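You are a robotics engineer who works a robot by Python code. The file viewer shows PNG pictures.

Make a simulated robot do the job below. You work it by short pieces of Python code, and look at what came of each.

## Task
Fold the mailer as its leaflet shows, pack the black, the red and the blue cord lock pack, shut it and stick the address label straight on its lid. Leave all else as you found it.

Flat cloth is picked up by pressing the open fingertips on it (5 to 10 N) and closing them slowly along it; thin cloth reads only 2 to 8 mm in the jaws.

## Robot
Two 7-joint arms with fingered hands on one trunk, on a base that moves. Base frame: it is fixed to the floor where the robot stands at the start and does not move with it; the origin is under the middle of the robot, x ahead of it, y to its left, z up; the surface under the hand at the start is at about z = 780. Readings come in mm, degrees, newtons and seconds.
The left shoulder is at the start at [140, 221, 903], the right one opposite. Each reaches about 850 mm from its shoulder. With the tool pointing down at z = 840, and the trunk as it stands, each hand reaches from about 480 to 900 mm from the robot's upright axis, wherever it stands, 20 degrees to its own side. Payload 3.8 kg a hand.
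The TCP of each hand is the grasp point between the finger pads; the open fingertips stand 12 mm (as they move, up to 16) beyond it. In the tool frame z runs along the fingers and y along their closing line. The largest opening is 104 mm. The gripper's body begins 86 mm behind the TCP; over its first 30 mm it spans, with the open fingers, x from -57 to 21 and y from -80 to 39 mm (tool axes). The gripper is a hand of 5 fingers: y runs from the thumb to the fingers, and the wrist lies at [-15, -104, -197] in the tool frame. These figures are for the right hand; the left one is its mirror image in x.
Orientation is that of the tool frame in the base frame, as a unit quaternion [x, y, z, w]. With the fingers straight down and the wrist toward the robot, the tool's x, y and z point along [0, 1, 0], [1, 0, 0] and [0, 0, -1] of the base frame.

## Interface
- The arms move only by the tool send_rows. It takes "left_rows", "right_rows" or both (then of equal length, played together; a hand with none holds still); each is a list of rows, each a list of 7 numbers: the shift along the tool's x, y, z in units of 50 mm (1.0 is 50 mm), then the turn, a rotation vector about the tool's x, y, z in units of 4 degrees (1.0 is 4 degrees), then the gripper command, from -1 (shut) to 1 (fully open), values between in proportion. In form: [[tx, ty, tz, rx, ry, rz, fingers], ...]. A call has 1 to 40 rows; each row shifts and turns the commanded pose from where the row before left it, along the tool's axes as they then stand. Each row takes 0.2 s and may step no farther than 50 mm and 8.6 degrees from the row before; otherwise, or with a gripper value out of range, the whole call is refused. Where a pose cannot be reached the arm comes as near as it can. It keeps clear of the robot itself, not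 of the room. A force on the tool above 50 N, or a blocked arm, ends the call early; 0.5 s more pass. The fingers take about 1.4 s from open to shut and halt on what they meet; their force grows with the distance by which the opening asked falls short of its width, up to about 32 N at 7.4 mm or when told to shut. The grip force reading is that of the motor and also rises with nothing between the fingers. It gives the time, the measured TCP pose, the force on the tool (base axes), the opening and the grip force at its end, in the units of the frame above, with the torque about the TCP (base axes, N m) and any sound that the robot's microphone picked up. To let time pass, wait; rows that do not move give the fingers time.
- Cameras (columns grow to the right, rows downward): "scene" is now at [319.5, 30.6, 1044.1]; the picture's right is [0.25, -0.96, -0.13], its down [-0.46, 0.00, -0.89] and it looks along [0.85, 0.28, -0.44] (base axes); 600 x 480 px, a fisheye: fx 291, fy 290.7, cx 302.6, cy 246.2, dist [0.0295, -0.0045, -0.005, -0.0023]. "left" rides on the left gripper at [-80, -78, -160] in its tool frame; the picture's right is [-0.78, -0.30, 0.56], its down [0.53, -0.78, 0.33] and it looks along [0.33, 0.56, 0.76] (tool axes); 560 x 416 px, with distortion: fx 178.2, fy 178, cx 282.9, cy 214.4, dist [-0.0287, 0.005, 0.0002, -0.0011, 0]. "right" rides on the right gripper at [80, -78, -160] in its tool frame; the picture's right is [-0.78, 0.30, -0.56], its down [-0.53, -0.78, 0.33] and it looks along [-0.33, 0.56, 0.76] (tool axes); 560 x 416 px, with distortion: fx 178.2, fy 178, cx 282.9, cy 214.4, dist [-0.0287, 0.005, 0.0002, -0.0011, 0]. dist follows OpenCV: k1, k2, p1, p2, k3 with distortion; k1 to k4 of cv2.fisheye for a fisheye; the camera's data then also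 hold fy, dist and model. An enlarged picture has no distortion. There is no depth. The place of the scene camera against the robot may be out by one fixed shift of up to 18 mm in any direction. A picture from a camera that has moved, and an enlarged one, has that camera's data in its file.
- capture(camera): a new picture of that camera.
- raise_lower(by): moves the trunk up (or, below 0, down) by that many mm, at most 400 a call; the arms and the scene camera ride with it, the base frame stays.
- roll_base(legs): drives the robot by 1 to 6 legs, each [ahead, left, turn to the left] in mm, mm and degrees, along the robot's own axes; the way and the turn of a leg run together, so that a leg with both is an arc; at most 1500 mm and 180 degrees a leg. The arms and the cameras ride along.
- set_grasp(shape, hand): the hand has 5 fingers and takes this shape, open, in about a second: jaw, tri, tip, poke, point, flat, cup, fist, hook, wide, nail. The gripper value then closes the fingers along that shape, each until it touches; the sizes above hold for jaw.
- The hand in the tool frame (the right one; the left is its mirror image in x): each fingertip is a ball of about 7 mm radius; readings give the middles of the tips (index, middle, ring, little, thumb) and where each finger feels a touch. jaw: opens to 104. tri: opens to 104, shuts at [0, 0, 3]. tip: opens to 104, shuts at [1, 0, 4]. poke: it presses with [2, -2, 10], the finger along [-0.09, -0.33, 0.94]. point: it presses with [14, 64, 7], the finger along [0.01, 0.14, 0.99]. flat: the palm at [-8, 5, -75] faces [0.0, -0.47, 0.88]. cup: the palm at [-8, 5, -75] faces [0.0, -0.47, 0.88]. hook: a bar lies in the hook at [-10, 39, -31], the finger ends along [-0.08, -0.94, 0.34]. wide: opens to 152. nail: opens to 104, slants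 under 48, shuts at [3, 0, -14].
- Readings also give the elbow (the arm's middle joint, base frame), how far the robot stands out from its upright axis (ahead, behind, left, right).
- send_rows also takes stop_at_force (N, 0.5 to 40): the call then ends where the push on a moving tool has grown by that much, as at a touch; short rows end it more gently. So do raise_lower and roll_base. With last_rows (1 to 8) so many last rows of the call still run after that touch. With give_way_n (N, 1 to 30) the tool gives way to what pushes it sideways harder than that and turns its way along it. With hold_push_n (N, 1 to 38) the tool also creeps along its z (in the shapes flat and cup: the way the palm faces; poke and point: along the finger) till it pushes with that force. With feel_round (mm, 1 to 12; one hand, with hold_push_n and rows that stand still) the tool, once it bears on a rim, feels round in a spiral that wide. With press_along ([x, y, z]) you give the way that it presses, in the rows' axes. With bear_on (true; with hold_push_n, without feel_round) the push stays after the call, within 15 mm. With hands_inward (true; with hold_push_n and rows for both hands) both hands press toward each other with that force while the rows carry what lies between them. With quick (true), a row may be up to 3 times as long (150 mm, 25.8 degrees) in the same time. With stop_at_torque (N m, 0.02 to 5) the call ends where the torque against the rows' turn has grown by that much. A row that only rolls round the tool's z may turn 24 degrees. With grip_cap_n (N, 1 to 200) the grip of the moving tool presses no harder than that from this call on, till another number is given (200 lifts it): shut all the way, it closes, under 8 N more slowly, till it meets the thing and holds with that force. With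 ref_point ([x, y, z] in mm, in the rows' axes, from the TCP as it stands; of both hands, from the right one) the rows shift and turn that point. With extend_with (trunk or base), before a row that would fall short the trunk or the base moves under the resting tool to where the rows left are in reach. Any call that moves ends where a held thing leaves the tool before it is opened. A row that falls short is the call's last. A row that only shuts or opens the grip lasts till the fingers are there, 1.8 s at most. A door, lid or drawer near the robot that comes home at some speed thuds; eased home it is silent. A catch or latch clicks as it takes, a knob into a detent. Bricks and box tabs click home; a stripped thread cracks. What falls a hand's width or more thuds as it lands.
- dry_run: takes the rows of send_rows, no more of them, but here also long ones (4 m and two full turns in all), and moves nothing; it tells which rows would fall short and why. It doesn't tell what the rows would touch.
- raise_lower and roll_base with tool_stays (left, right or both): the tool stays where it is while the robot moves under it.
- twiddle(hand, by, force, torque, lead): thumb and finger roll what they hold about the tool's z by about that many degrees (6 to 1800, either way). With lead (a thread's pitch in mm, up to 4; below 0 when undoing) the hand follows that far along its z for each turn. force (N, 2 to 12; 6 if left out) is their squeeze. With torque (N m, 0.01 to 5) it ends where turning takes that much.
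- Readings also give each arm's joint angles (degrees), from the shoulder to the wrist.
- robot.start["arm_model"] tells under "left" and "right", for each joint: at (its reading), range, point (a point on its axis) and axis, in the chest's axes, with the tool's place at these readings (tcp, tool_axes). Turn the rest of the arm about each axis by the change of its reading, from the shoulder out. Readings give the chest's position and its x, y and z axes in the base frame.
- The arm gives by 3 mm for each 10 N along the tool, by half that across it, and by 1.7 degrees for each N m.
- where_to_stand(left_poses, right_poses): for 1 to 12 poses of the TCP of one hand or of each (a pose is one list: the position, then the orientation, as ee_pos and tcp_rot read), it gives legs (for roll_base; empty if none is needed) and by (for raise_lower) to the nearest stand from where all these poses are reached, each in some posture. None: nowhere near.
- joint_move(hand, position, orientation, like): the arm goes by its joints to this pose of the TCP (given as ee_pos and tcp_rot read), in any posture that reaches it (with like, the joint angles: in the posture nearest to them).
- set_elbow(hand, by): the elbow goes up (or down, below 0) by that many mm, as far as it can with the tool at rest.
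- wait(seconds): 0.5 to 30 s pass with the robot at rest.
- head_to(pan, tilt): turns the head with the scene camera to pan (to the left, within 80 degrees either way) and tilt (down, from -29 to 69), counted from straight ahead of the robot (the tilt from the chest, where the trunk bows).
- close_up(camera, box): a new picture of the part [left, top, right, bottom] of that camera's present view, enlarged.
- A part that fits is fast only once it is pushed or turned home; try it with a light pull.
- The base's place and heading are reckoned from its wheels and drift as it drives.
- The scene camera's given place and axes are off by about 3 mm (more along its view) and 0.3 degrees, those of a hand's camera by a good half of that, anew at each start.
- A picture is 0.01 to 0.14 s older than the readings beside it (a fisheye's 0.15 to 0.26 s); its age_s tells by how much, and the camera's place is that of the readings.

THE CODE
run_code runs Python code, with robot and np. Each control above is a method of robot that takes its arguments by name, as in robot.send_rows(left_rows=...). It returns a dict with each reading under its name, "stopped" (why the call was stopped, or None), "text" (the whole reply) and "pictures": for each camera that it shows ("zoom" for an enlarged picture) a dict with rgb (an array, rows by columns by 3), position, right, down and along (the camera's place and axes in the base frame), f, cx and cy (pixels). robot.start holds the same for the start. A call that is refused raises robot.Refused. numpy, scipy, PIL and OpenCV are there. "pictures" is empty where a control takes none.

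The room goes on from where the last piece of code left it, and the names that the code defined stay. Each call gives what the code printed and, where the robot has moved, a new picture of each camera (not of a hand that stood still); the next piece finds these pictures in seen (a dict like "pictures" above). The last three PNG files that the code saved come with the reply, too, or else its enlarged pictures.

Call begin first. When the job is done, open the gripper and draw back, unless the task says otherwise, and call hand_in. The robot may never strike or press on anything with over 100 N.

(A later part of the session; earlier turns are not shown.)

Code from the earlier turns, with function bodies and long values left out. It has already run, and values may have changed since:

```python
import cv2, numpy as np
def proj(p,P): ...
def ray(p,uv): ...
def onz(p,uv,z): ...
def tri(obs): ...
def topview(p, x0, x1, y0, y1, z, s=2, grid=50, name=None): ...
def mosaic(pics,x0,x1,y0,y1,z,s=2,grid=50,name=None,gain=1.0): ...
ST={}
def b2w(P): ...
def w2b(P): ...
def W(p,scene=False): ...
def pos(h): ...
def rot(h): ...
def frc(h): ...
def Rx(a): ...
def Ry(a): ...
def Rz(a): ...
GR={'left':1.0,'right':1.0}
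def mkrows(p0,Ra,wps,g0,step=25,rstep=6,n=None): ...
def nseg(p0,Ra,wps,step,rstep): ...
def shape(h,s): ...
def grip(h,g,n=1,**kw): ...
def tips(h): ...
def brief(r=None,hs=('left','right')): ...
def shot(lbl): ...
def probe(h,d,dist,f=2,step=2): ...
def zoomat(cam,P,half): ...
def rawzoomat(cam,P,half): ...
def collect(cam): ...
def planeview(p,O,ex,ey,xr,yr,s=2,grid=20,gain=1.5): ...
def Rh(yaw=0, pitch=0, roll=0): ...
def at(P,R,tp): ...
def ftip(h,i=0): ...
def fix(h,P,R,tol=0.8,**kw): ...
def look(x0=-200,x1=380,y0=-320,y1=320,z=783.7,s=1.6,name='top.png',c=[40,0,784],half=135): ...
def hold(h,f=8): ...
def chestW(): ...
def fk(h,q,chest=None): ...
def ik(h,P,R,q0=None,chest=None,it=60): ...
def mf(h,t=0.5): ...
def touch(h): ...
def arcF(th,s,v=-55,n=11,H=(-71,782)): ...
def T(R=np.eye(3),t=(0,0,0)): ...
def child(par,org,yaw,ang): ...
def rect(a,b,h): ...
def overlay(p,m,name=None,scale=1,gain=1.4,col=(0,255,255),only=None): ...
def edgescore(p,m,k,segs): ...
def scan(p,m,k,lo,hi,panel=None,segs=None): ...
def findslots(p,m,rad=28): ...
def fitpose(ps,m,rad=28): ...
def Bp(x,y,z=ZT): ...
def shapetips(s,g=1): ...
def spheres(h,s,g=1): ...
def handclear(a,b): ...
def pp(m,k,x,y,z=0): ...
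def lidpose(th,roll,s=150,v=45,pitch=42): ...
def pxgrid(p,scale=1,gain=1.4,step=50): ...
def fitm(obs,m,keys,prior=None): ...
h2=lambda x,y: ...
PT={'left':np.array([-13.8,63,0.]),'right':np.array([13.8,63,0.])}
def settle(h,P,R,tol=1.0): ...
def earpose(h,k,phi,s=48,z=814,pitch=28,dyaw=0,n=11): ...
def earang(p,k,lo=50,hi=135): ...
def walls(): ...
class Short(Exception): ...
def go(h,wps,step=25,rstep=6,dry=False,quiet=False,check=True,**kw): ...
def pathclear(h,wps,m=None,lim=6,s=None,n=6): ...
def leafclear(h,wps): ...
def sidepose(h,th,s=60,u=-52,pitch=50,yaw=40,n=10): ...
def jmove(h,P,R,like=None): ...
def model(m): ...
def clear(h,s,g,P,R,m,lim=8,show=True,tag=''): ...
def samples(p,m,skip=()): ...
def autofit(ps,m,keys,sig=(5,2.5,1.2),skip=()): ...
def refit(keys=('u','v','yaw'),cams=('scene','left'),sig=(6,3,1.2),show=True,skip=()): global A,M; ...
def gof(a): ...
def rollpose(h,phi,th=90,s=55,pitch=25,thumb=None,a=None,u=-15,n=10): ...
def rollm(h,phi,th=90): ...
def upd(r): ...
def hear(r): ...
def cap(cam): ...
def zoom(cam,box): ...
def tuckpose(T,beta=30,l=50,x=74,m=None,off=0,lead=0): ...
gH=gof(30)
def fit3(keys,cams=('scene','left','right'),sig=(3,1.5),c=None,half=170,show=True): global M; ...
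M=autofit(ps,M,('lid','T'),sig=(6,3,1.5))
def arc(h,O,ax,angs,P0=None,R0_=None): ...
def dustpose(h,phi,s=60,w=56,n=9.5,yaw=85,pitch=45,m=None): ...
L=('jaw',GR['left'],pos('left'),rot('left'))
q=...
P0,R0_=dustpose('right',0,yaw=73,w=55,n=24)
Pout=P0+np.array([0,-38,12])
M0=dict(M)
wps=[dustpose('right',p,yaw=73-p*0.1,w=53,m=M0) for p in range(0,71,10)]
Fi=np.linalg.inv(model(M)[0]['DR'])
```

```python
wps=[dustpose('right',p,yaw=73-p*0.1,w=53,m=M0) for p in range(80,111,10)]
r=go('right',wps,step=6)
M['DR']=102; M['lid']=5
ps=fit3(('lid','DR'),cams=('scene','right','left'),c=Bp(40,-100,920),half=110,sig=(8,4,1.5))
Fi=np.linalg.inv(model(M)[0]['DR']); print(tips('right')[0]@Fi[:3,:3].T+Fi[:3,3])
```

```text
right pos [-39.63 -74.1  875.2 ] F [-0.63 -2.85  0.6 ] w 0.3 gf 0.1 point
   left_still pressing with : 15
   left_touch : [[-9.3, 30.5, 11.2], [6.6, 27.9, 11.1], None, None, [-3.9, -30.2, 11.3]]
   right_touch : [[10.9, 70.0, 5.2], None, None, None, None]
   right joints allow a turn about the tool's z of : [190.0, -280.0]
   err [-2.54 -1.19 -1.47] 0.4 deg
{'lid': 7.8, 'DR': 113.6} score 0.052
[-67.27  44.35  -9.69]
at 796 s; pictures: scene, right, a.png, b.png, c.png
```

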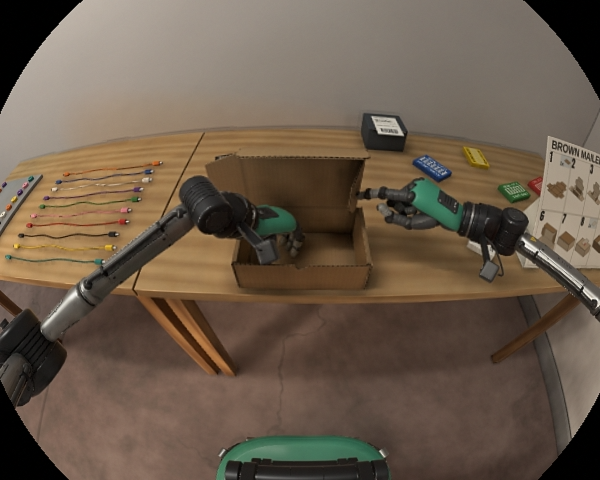

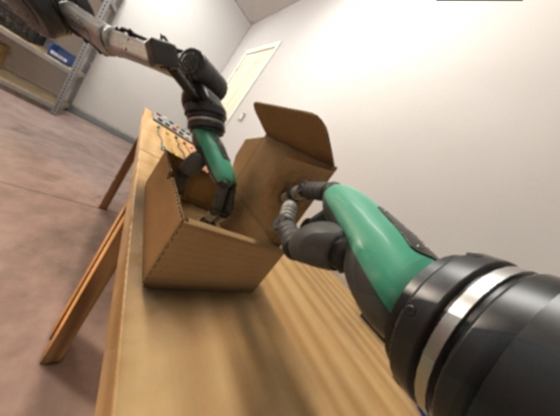

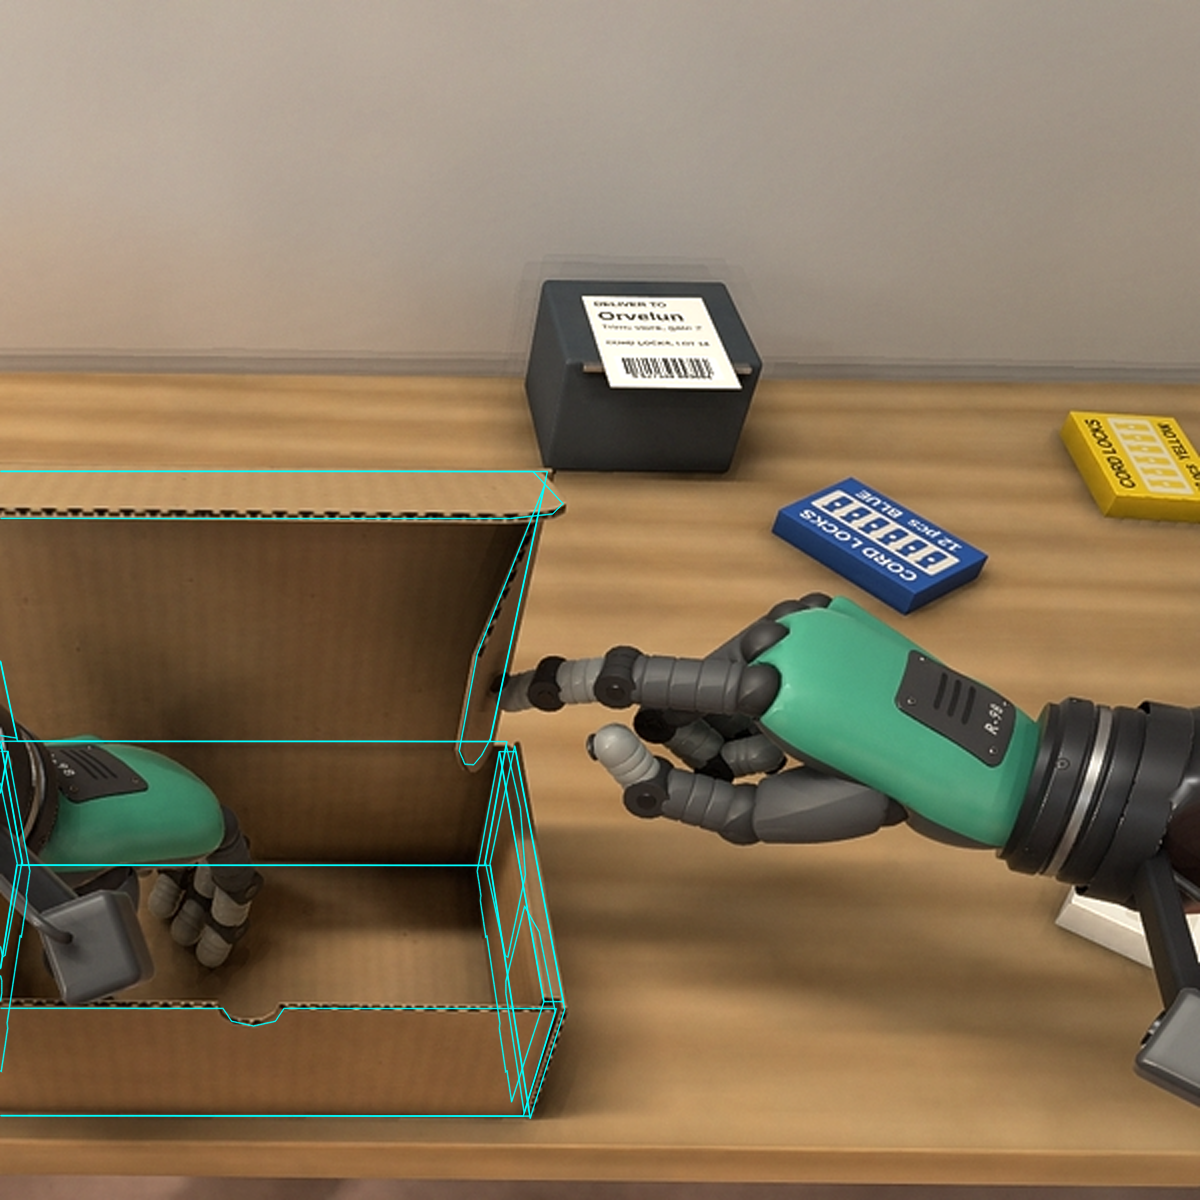

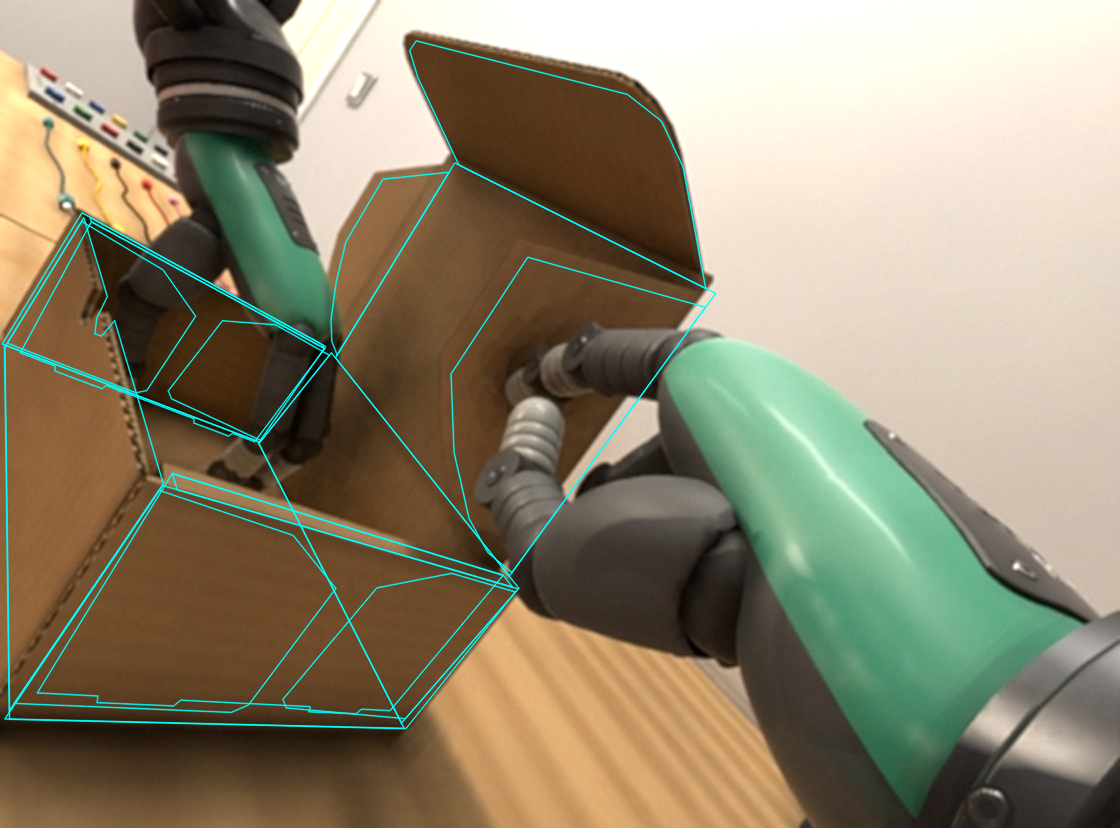

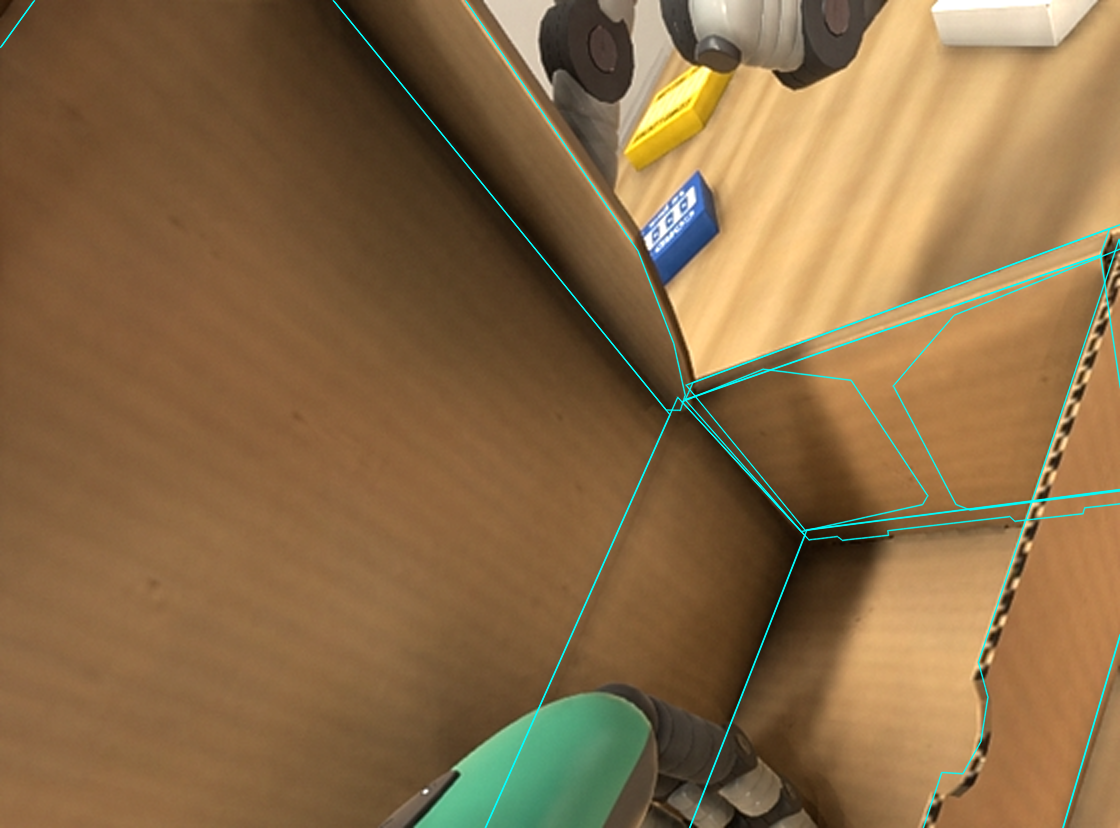

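```python
wps=[dustpose('right',p,yaw=73-p*0.1,w=53,m=M0) for p in (114,118)]
r=go('right',wps,step=6)
print(mf('right',3))
M['DR']=121
ps=fit3(('lid','DR'),cams=('scene','right','left'),c=Bp(40,-100,920),half=110,sig=(4,1.5),show=False)
wps=[dustpose('right',p,yaw=73-p*0.1,w=53,m=M0) for p in (108,98,88,78,68)]
r=go('right',wps,step=8)
M['DR']=92; M['lid']=3
ps=fit3(('lid','DR'),cams=('scene','right','left'),c=Bp(40,-100,920),half=110,sig=(8,4,1.5))
```

```text
right pos [-34.17 -65.28 875.7 ] F [-1.01 -2.4   1.1 ] w 96.1 gf 0.0 point
   left_still pressing with : 15
   left_touch : [[-10.2, 29.5, 11.8], [7.3, 28.0, 11.1], None, None, [-3.6, -28.8, 11.2]]
   right_touch : [[10.5, 68.1, 5.7], None, None, None, None]
   right joints allow a turn about the tool's z of : [190.0, -280.0]
   err [ 1.75  0.22 -0.77] 0.1 deg
[-0.73 -2.28  0.09]
{'lid': 3.6, 'DR': 127.2} score 0.070
right pos [ -24.56 -110.52  875.9 ] F [ 0.03  0.41 -0.2 ] w 96.1 gf 0.0 point
   left_still pressing with : 15
   left_touch : [[-10.6, 30.0, 12.8], [8.1, 28.2, 11.0], None, None, [-3.9, -29.2, 10.9]]
   right joints allow a turn about the tool's z of : [240.0, -360.0]
   err [1.94 0.82 0.09] 0.3 deg
{'lid': 3.3, 'DR': 92.2} score 0.070
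at 802 s; pictures: scene, right, a.png, b.png, c.png
```

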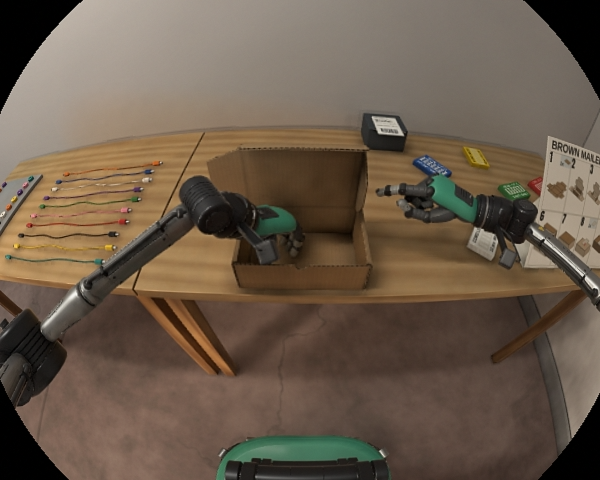

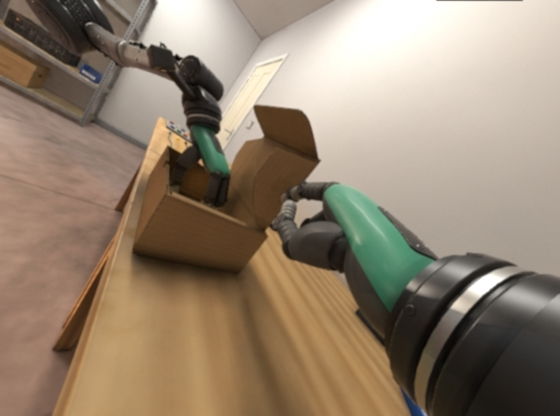

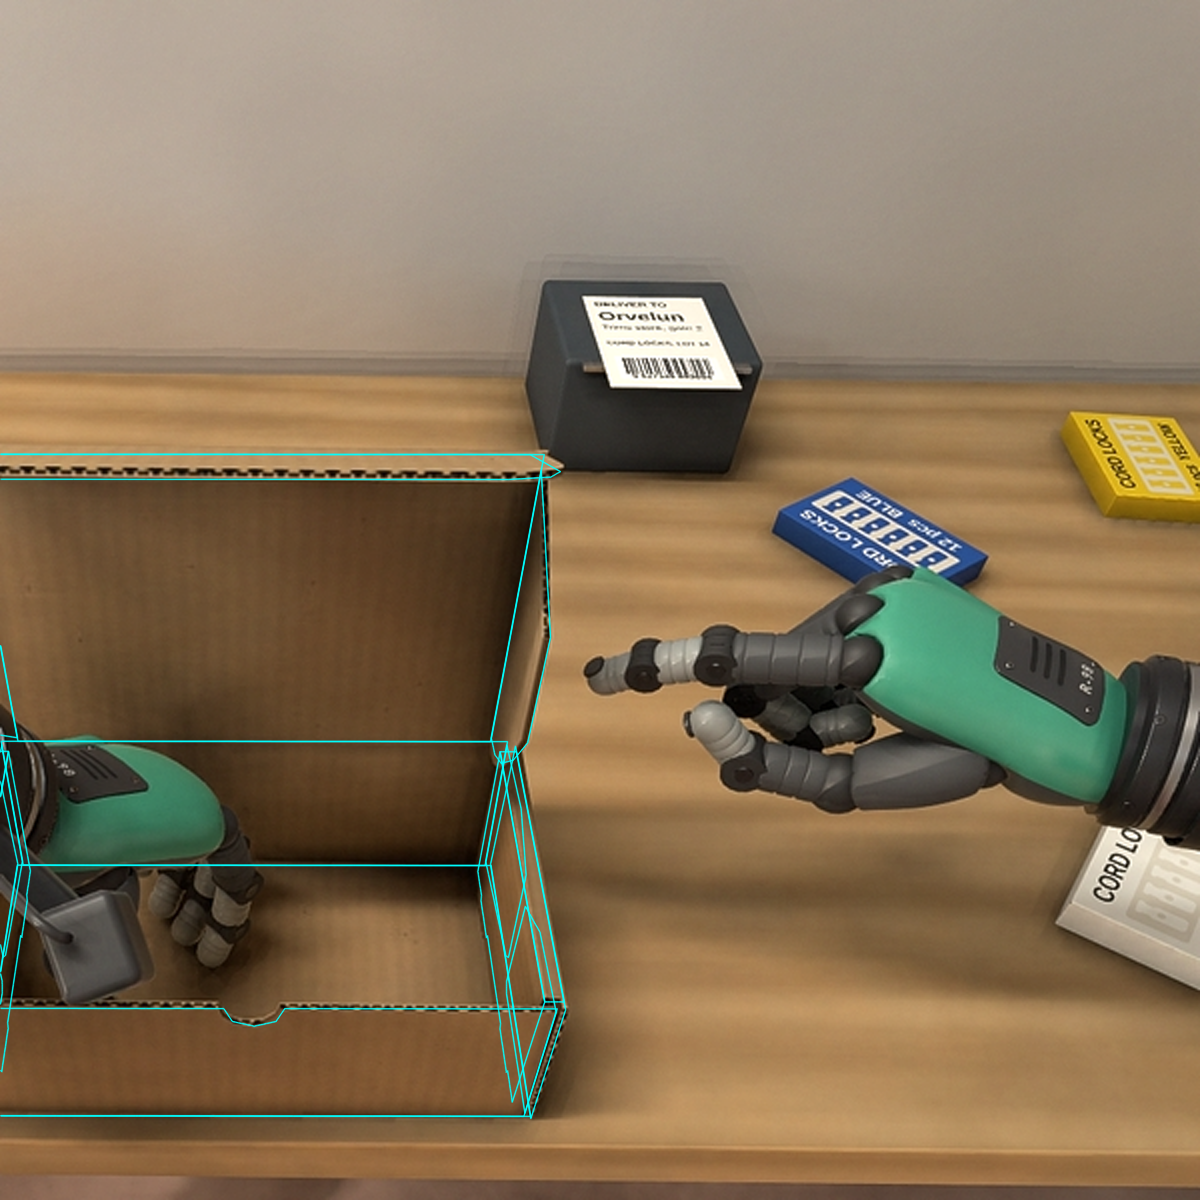

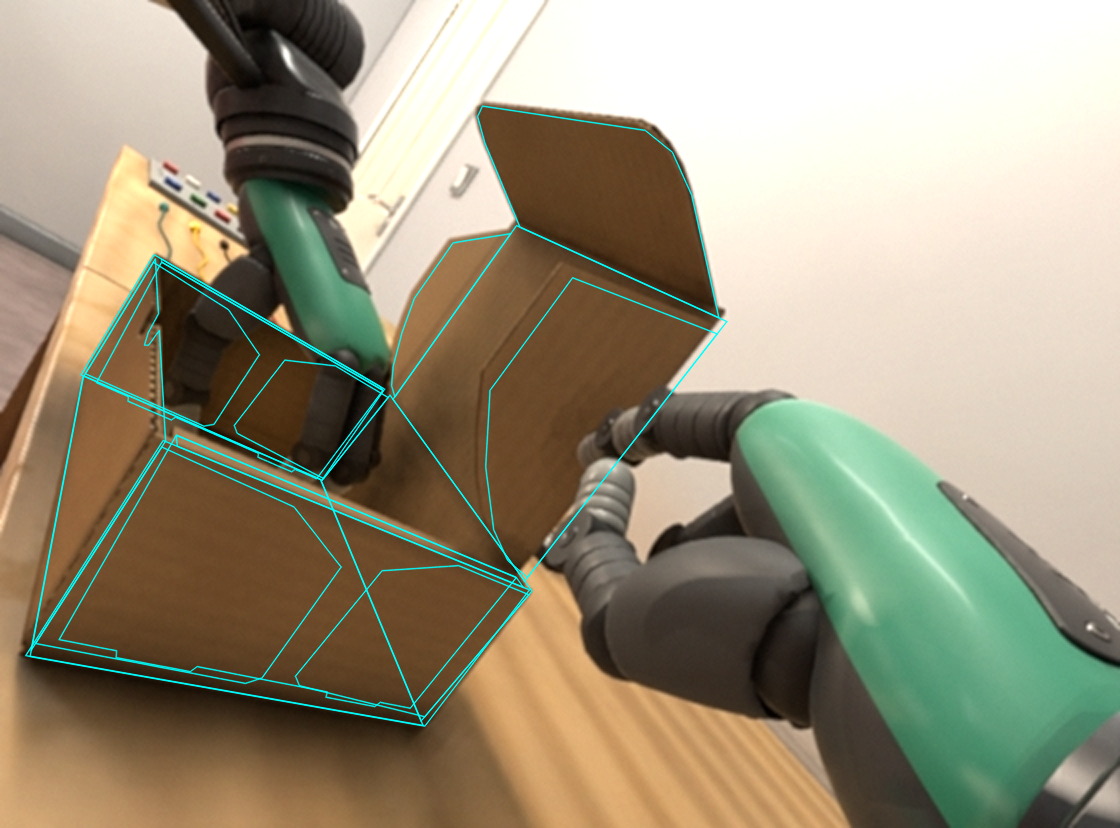

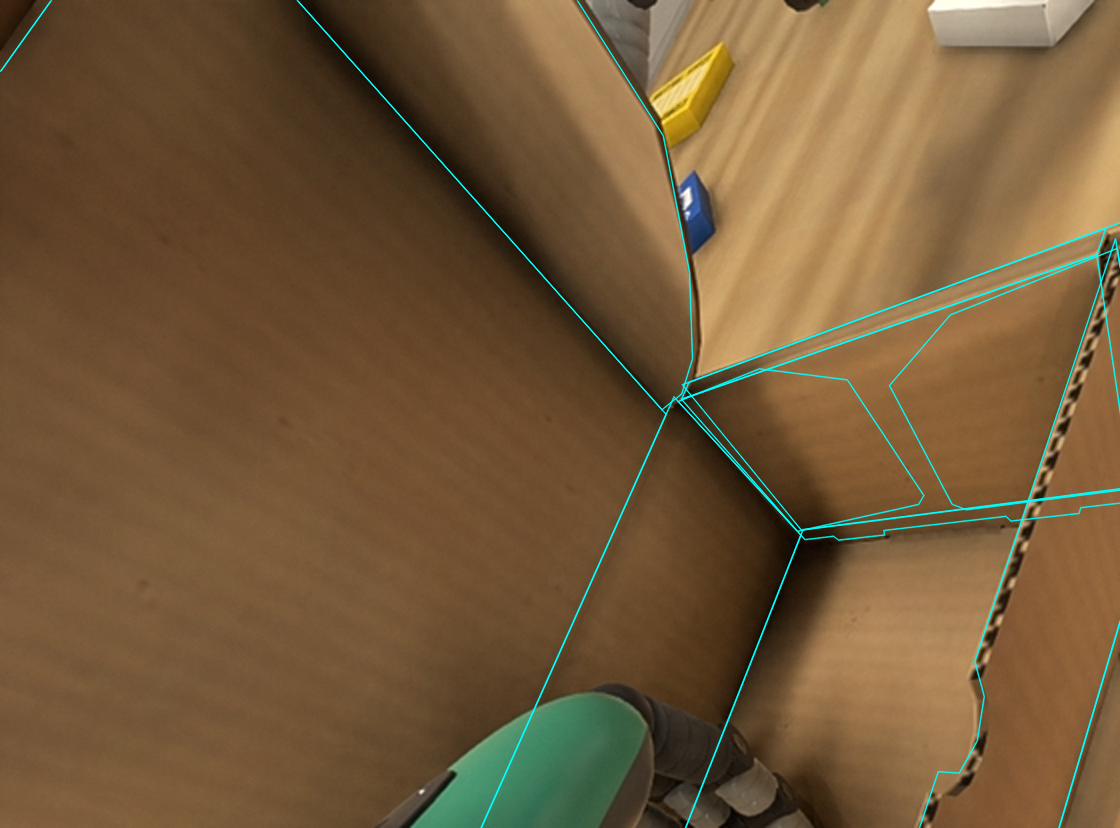

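```python
wps=[dustpose('right',p,yaw=73-p*0.1,w=53,m=M0) for p in (80,92,104,114,122)]
r=go('right',wps,step=8)
print(mf('right',3))
M['DR']=130
ps=fit3(('lid','DR'),cams=('scene','right','left'),c=Bp(40,-100,920),half=110,sig=(4,1.5),show=False)
wps=[dustpose('right',p,yaw=73-p*0.1,w=53,m=M0) for p in (108,98,88,78)]
wps.append((wps[-1][0]+[-60,-50,20],Rh(50,35)))
leafclear('right',wps[-1:])
r=go('right',wps,step=10)
M['DR']=95; M['lid']=2
ps=fit3(('lid','DR'),cams=('scene','right','left'),c=Bp(40,-100,920),half=110,sig=(8,4,1.5))
```

```text
right pos [-36.7  -63.07 875.8 ] F [-0.57 -1.39 -0.5 ] w 96.1 gf 0.0 point
   left_still pressing with : 15
   left_touch : [[-10.7, 30.4, 11.0], [6.9, 27.4, 11.2], None, None, [-4.6, -28.1, 10.9]]
   right_touch : [[9.3, 67.4, 5.1], None, None, None, None]
   right joints allow a turn about the tool's z of : [190.0, -280.0]
   err [-1.75 -1.17 -0.52] 0.3 deg
[-0.54 -1.31 -0.11]
{'lid': 3.2, 'DR': 125.8} score 0.076
leaflet clearance [197] elbow [-491. -449. 1098.]
right pos [ -90.56 -150.54  898.1 ] F [0.19 0.57 0.4 ] w 0.1 gf 0.1 point
   left_still pressing with : 15
   left_touch : [[-10.6, 30.1, 11.4], [7.3, 27.2, 10.4], None, None, [-3.7, -29.0, 11.1]]
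   right joints allow a turn about the tool's z of : [10.0, -300.0]
   err [0.96 2.33 1.79] 0.3 deg
{'lid': 2.9, 'DR': 103.2} score 0.074
at 811 s; pictures: scene, right, a.png, b.png, c.png
```

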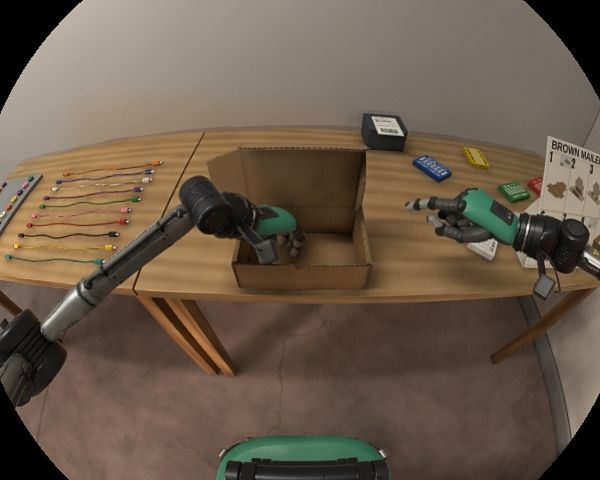

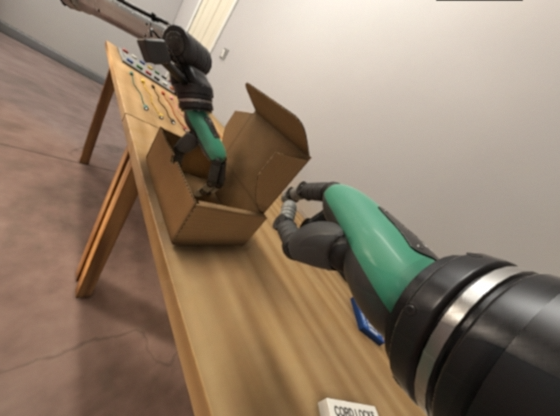

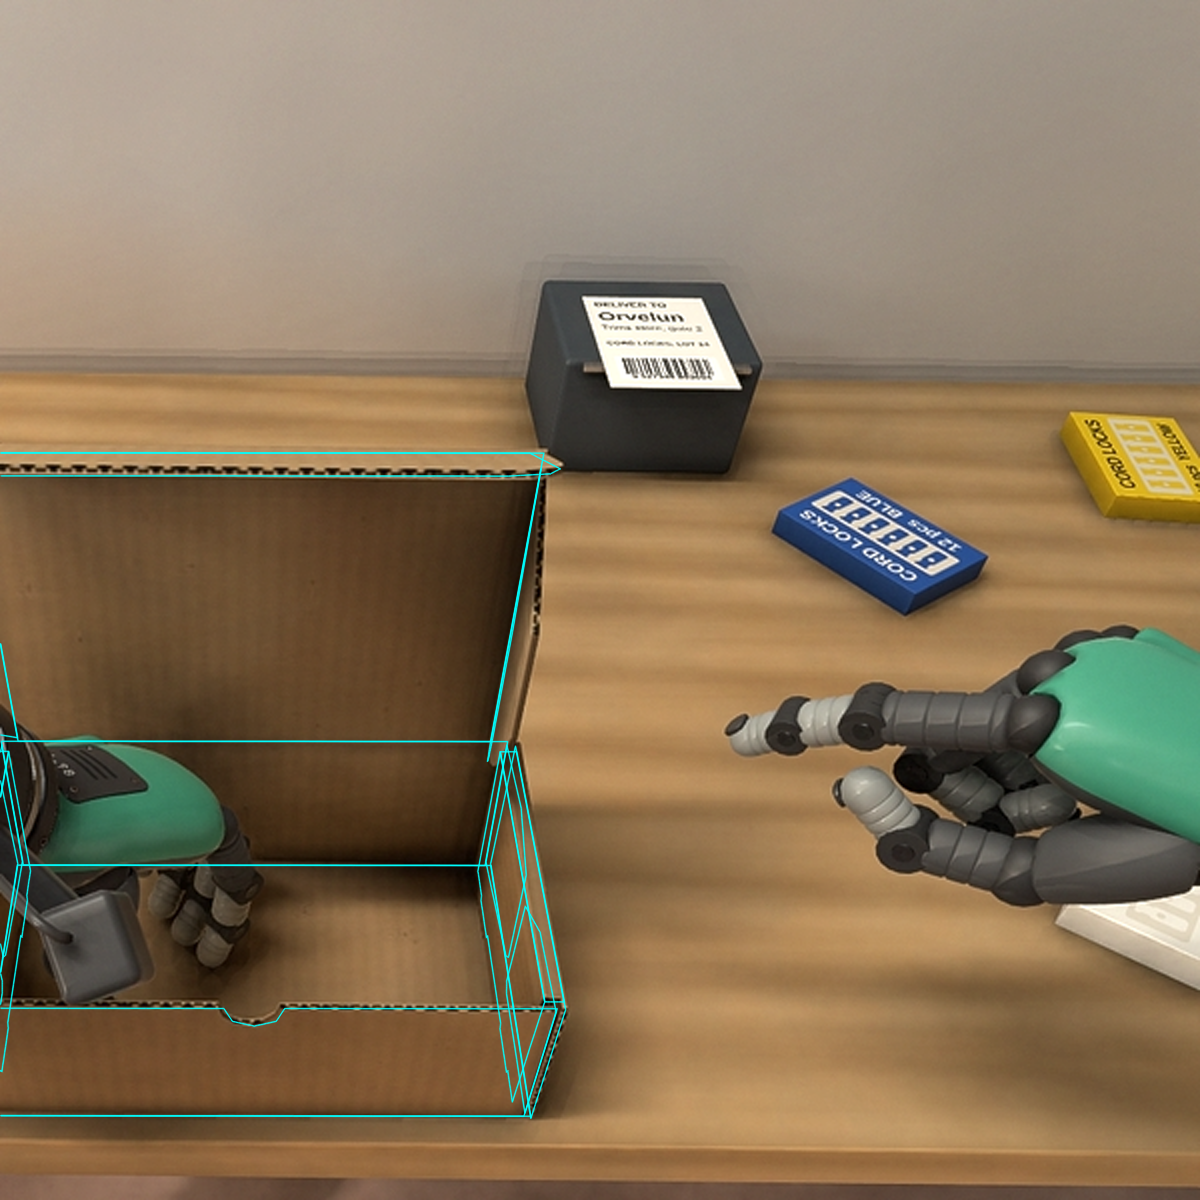

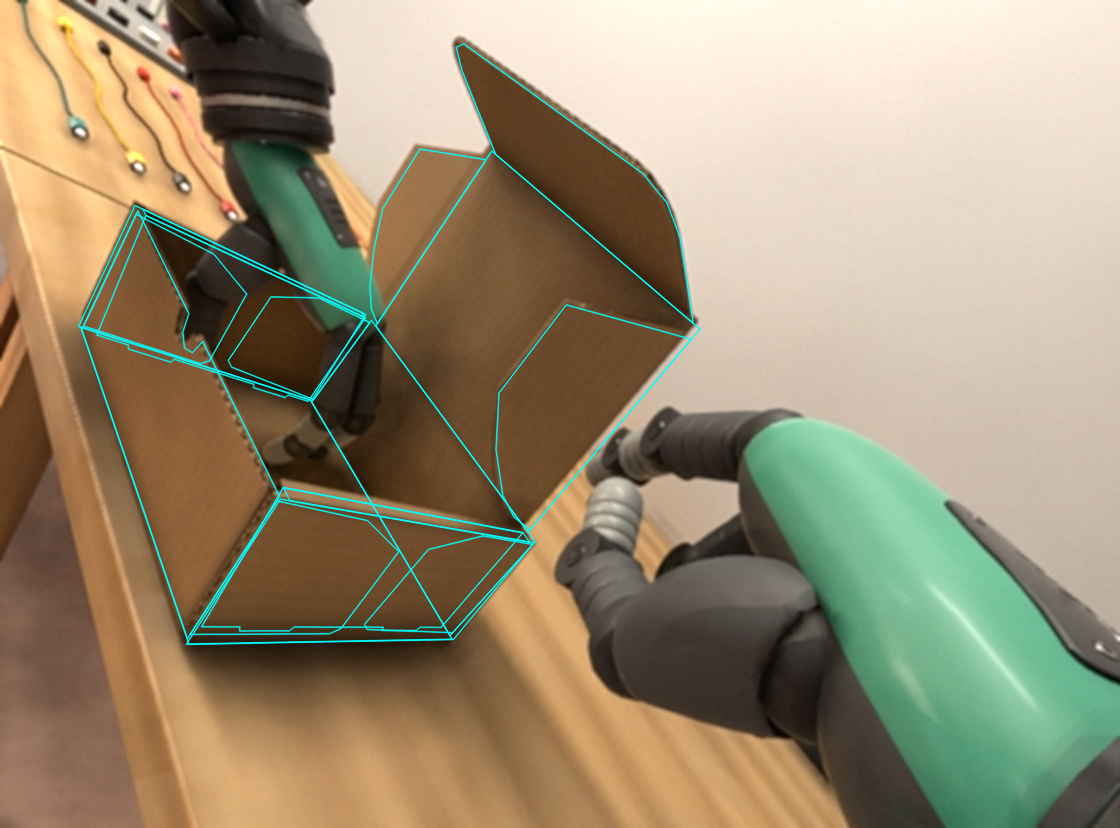

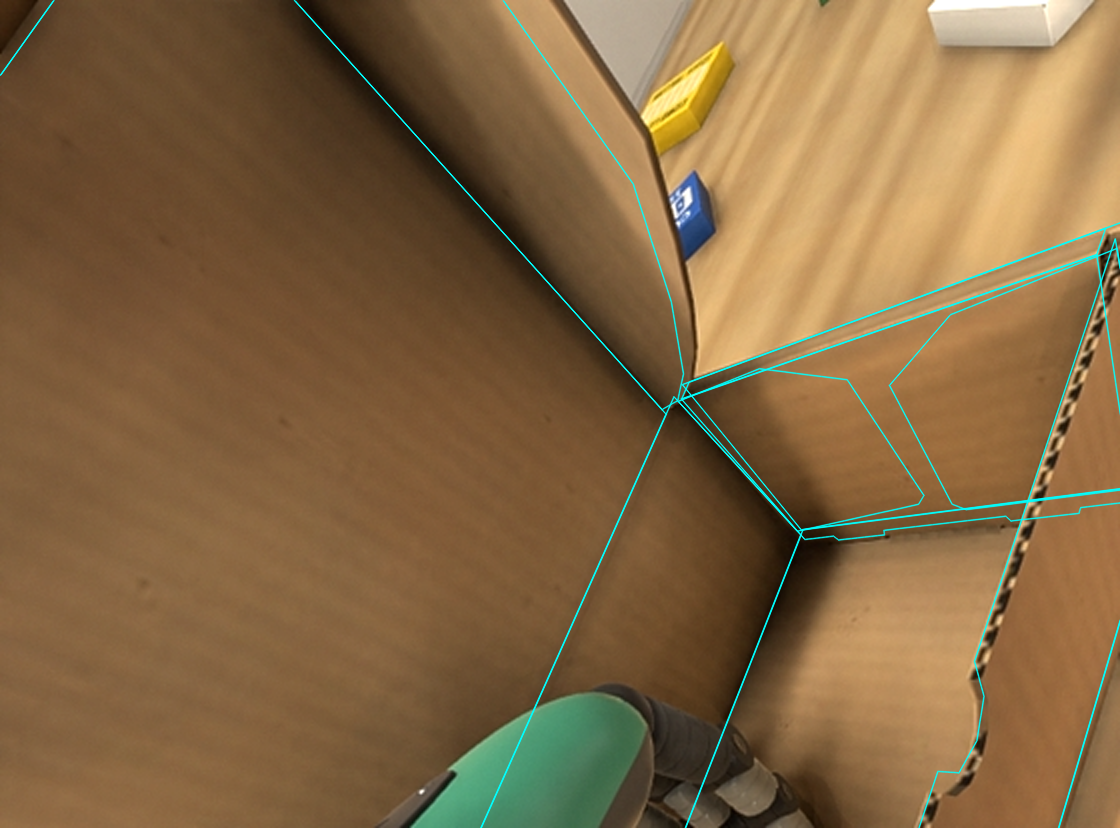

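```python
M.update(DR=95,lid=2.5,T=65)
def safe(h,wps,lim=5,m=None,s=None,ignore=(),leaf=25):
    w=pathclear(h,wps,m=m,lim=max(lim,12),s=s)
    bad={k:v for k,v in w.items() if v[0]<lim and k not in ignore}
    if bad: raise Short('too near: %s'%bad)
p=pos('left'); Rl=rot('left')
wps=[(p+[0,0,40],Rl),(p+[-8,8,85],Rl),(p+[-60,90,110],Rl),(np.array([-90,290,920.]),Rh(-55,35))]
safe('left',wps,ignore=('base','table'))
r=go('left',wps,step=15)
shape('right','jaw')
for yaw,P in ((45,Bp(-10,-30,800)),(30,Bp(-5,-25,800)),(40,Bp(-10,-20,800))):
    for mm in ({},{'lid':16,'DL':50},{'DL':132}):
        clear('right','jaw',gH,P-[0,0,5],Rh(yaw,0),{**M,**mm},lim=30,tag=str((yaw,mm)))
```

```text
clear left {'table': (12, 'midT', np.float64(0.2)), 'base': (8, 'midT+', np.float64(0.2))} hands (169, 'idxP', 'idxT')
left pos [-89.38 291.8  911.8 ] F [-0.79  0.16  0.5 ] w 45.3 gf 0.0 jaw
   left joints allow a turn about the tool's z of : [150.0, -20.0]
   err [ 0.62  1.8  -8.2 ] 0.5 deg
(45, {}) table:midT 4 base:midT+ 0 F:thB+ 13 B:litP+ 16 lid:litP+ 19 DR:palm+ 8
(45, {'lid': 16, 'DL': 50}) table:midT 4 base:midT+ 0 F:thB+ 13 B:litP+ 16 lid:litP+ 18 T:wrist+ 19 DR:wrist+ 2
(45, {'DL': 132}) table:midT 4 base:midT+ 0 F:thB+ 13 B:litP+ 16 lid:litP+ 19 DR:palm+ 8
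(30, {}) table:midT 4 base:midT+ 0 F:thB+ 13 B:litP+ 14 lid:litP+ 18 DR:palm+ 13
(30, {'lid': 16, 'DL': 50}) table:midT 4 base:midT+ 0 F:thB+ 13 B:litP+ 14 lid:litP+ 18 T:wrist+ 24 DR:palm+ 8
(30, {'DL': 132}) table:midT 4 base:midT+ 0 F:thB+ 13 B:litP+ 14 lid:litP+ 18 DR:palm+ 13
(40, {}) table:midT 4 base:midT+ 0 F:thB+ 11 B:litP+ 17 lid:litP+ 20 DR:palm+ 17
(40, {'lid': 16, 'DL': 50}) table:midT 4 base:midT+ 0 F:thB+ 11 B:litP+ 17 lid:litP+ 20 T:wrist+ 19 DR:wrist+ 12
(40, {'DL': 132}) table:midT 4 base:midT+ 0 F:thB+ 11 B:litP+ 17 lid:litP+ 20 DR:palm+ 17
at 816 s; pictures: scene, right, left
```

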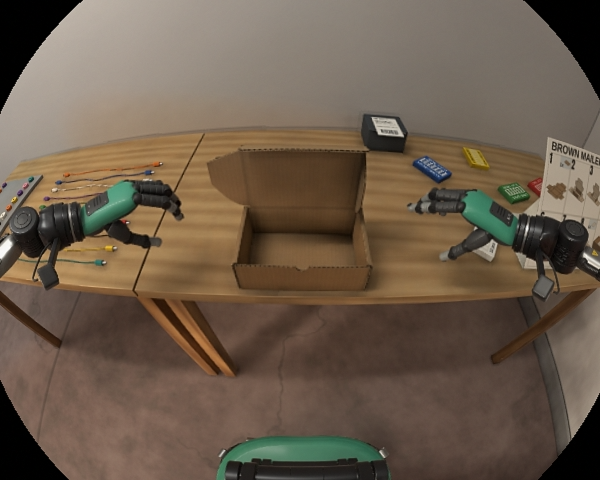

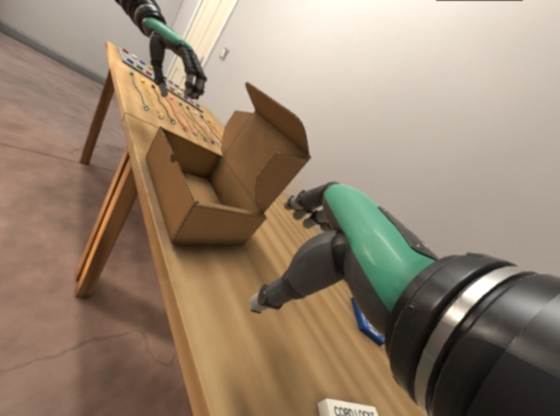

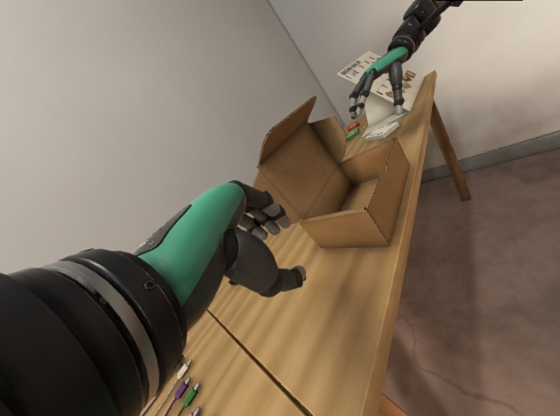

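```python
Rr=Rh(35,0); Ph=Bp(-8,-12,802)
wps=[(np.array([-130,-80,915.]),Rh(35,10),gH),(Ph+[-20,0,90],Rr),(Ph+[-3,0,60],Rr),(Ph,Rr)]
safe('right',wps,ignore=('base','table'))
r=go('right',wps,step=18,grip_cap_n=200)
probe('right',[0,0,-1],14,f=3); hold('right',15)
shape('left','point')
ps=fit3(('u','v','lid','T'),sig=(3,1.5))
```

```text
clear right {'DR': (0, 'litP+', np.float64(1.5)), 'F': (11, 'thB+', np.float64(3.9)), 'table': (10, 'midT', np.float64(4.0)), 'base': (7, 'midT+', np.float64(4.0))} hands (168, 'idxT', 'idxP')
Traceback (most recent call last):
  File "code111", line 3, in <module>
    safe('right',wps,ignore=('base','table'))
    ~~~~^^^^^^^^^^^^^^^^^^^^^^^^^^^^^^^^^^^^^
  File "code110", line 5, in safe
    if bad: raise Short('too near: %s'%bad)
            ^^^^^^^^^^^^^^^^^^^^^^^^^^^^^^^
Short: too near: {'DR': (0, 'litP+', np.float64(1.5))}
at 816 s; pictures: none, as the robot has not moved
```

```python
wps=[(np.array([-160,-80,915.]),Rh(35,10),gH),(Ph+[-50,-5,90],Rr),(Ph+[-8,0,75],Rr),(Ph+[-2,0,45],Rr),(Ph,Rr)]
safe('right',wps,ignore=('base','table'))
r=go('right',wps,step=18,grip_cap_n=200)
probe('right',[0,0,-1],14,f=3); hold('right',15)
shape('left','point')
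ps=fit3(('u','v','lid','T'),sig=(3,1.5))
```

```text
clear right {'F': (11, 'thB+', np.float64(4.8)), 'table': (10, 'midT', np.float64(5.0)), 'base': (7, 'midT+', np.float64(5.0))} hands (170, 'idxT', 'idxP')
Traceback (most recent call last):
  File "code112", line 3, in <module>
    r=go('right',wps,step=18,grip_cap_n=200)
  File "code57", line 9, in go
    if not ok: raise Short(r['text'].split('\n')[0])
               ^^^^^^^^^^^^^^^^^^^^^^^^^^^^^^^^^^^^^
Short: right hand would fall short: row 12, 13 (row 12: joint 5, 7 at its end (1 is at the shoulder); short by 21.0 mm and 2.0 degrees; another posture of the arm reaches the last pose; with extend_with the robot looks for a place from which the rows are in reach)
at 816 s; pictures: scene
```

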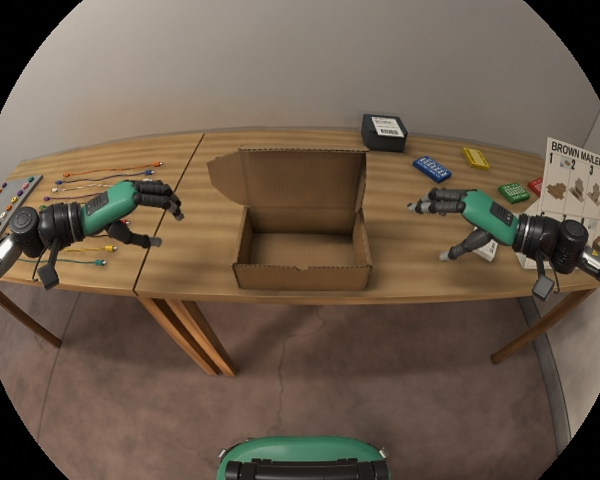

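```python
print(ST['right_joint angles'],ST['left_joint angles'])
for q0 in ([50,50,-50,100,90,-60,10],[50,50,-50,100,-90,60,170],[50,50,-50,100,60,-40,40]):
    q=q0
    for w in wps:
        q,ep,er,pts=ik('right',w[0],w[1],q); print(q.round(),round(ep),round(er))
    print()
```

```text
[44.3, 87.8, -53.6, 117.9, -20.3, 18.7, 93.8] [0.9, 79.3, -2.1, 114.2, 139.7, -32.3, -70.7]
[ 50.  77. -44. 142.  58. -53.  32.] 0 0
[ 64.  36. -58. 121.  47. -81.  35.] 0 0
[ 65.  32. -58. 111.  47. -77.  30.] 0 0
[ 62.  32. -60. 109.  44. -73.  29.] 0 0
[ 59.  32. -62. 106.  40. -68.  28.] 0 0

[  16.   14.   -0.  142. -143.   99.  171.] 0 0
[  30.   -4.  -20.  120. -164.  103.  171.] 6 4
[  35.   -3.  -20.  110. -164.   98.  171.] 4 3
[  32.   -2.  -21.  108. -164.   93.  171.] 3 3
[  29.    1.  -23.  105. -164.   85.  171.] 2 2

[ 52.  78. -47. 142.  58. -53.  32.] 0 0
[ 65.  36. -59. 121.  47. -80.  36.] 0 0
[ 66.  33. -60. 111.  47. -76.  31.] 0 0
[ 64.  33. -61. 109.  45. -72.  30.] 0 0
[ 60.  33. -64. 106.  41. -67.  29.] 0 0
at 816 s; pictures: none, as the robot has not moved
```

```python
def jcheck(h,P,R,like,m=None,show=True):
    q1,ep,er,_=ik(h,np.array(P,float),R,like); q0=np.array(ST[h+'_joint angles']); worst={}; o='left' if h=='right' else 'right'; hc=999; tr=[]
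    for t in np.linspace(0,1,13):
        p,Rr,pts,_=fk(h,q0+(q1-q0)*t); tr.append(p.round())
        for k,v in clear(h,ST[h+'_shape'],GR[h],p,Rr,M if m is None else m,show=False).items():
            if v[0]<worst.get(k,(60,))[0]: worst[k]=(round(v[0]),v[1],round(t,2))
        a=(ST[h+'_shape'],GR[h],p,Rr); b=(ST[o+'_shape'],GR[o],pos(o),rot(o)); hc=min(hc,(handclear(a,b) if h=='left' else handclear(b,a))[0])
    print('q1',q1.round(),round(ep),round(er),worst,'hands',hc); 
    if show: print(np.array(tr)[::2])
    return q1,min([v[0] for v in worst.values()]+[60,hc])
Pj,Rj=np.array([-130,-130,915.]),Rh(38,12)
q1,c=jcheck('right',Pj,Rj,[55,65,-50,125,55,-50,32])
if c>25:
    jmove('right',Pj,Rj,q1)
    print(go('right',wps,dry=True))
```

```text
q1 [ 52.  86. -47. 134.  74. -40.  14.] 0 0 {} hands 341
[[ -89. -152.  899.]
 [ -62. -148.  934.]
 [ -46. -152.  952.]
 [ -43. -157.  955.]
 [ -55. -155.  944.]
 [ -84. -146.  929.]
 [-130. -130.  915.]]
right pos [-128.68 -129.53  915.4 ] F [-0.22 -0.35 -0.2 ] w 98.7 gf 0.0 jaw
[59.6, 87.1, -53.7, 134.5, 75.0, -39.7, 13.9]
every row is in reach
True
at 820 s; pictures: scene, right
```

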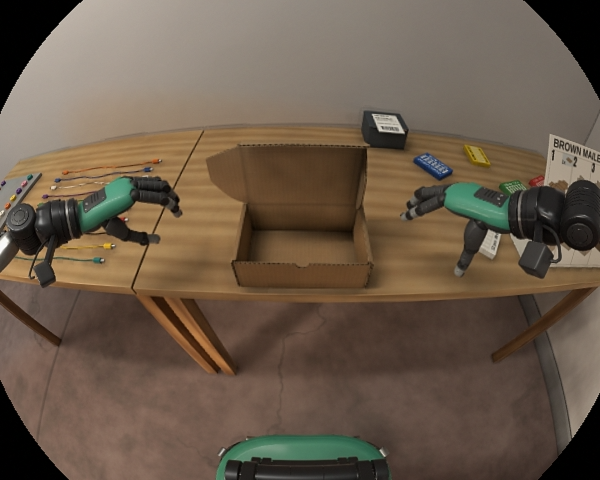

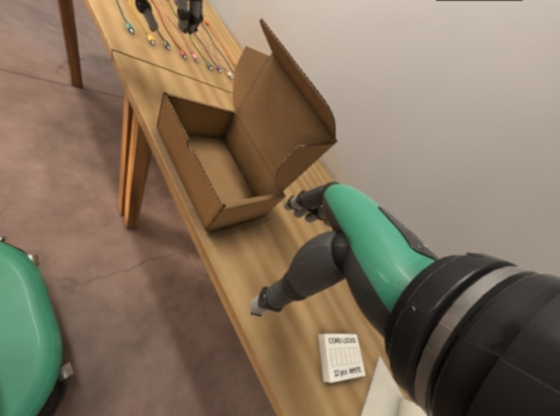

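```python
safe('right',wps,ignore=('base','table'))
r=go('right',wps,step=18,grip_cap_n=200)
probe('right',[0,0,-1],14,f=3); hold('right',15)
shape('left','point')
ps=fit3(('u','v','lid','T'),sig=(3,1.5))
```

```text
clear right {'F': (11, 'thB+', np.float64(4.8)), 'table': (10, 'midT', np.float64(5.0)), 'base': (7, 'midT+', np.float64(5.0))} hands (170, 'idxT', 'idxP')
right pos [-65.83  52.43 800.6 ] F [-0.13 -0.38 -0.5 ] w 45.5 gf 0.0 jaw
   right joints allow a turn about the tool's z of : [150.0, -180.0]
   err [-2.27 -1.41 -1.4 ] 0.5 deg
STOPPED stopped in row 5 (right hand): the force on the tool changed by as much as was asked; the commanded pose now lies on the row's line, as far along as the tool got
probe stopped in row 5 (right hand): the force on the tool changed by as much as was asked; the commanded pose now lies on the row's line, as far along as the tool got pos [-64.91  53.29 795.5 ] F [ 0.1  -0.35  1.5 ] tip [-43.36  75.28 791.53]
right pos [-65.61  54.05 793.3 ] F [-2.28 -1.77 14.1 ] w 47.5 gf 0.2 jaw
   left_mean force : [-0.14, -0.16, 0.03]
   right_mean force : [-0.46, -1.73, 11.94]
   right_still pressing with : 15
   right_touch : [[10.3, 30.1, 10.6], [-7.9, 28.3, 10.6], None, None, [4.0, -36.4, 11.5]]
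   right joints allow a turn about the tool's z of : [80.0, -180.0]
{'u': -54.7, 'v': 69.9, 'lid': 2.8, 'T': 65.0} score 0.064
at 829 s; pictures: scene, right, left, a.png, b.png, c.png
```

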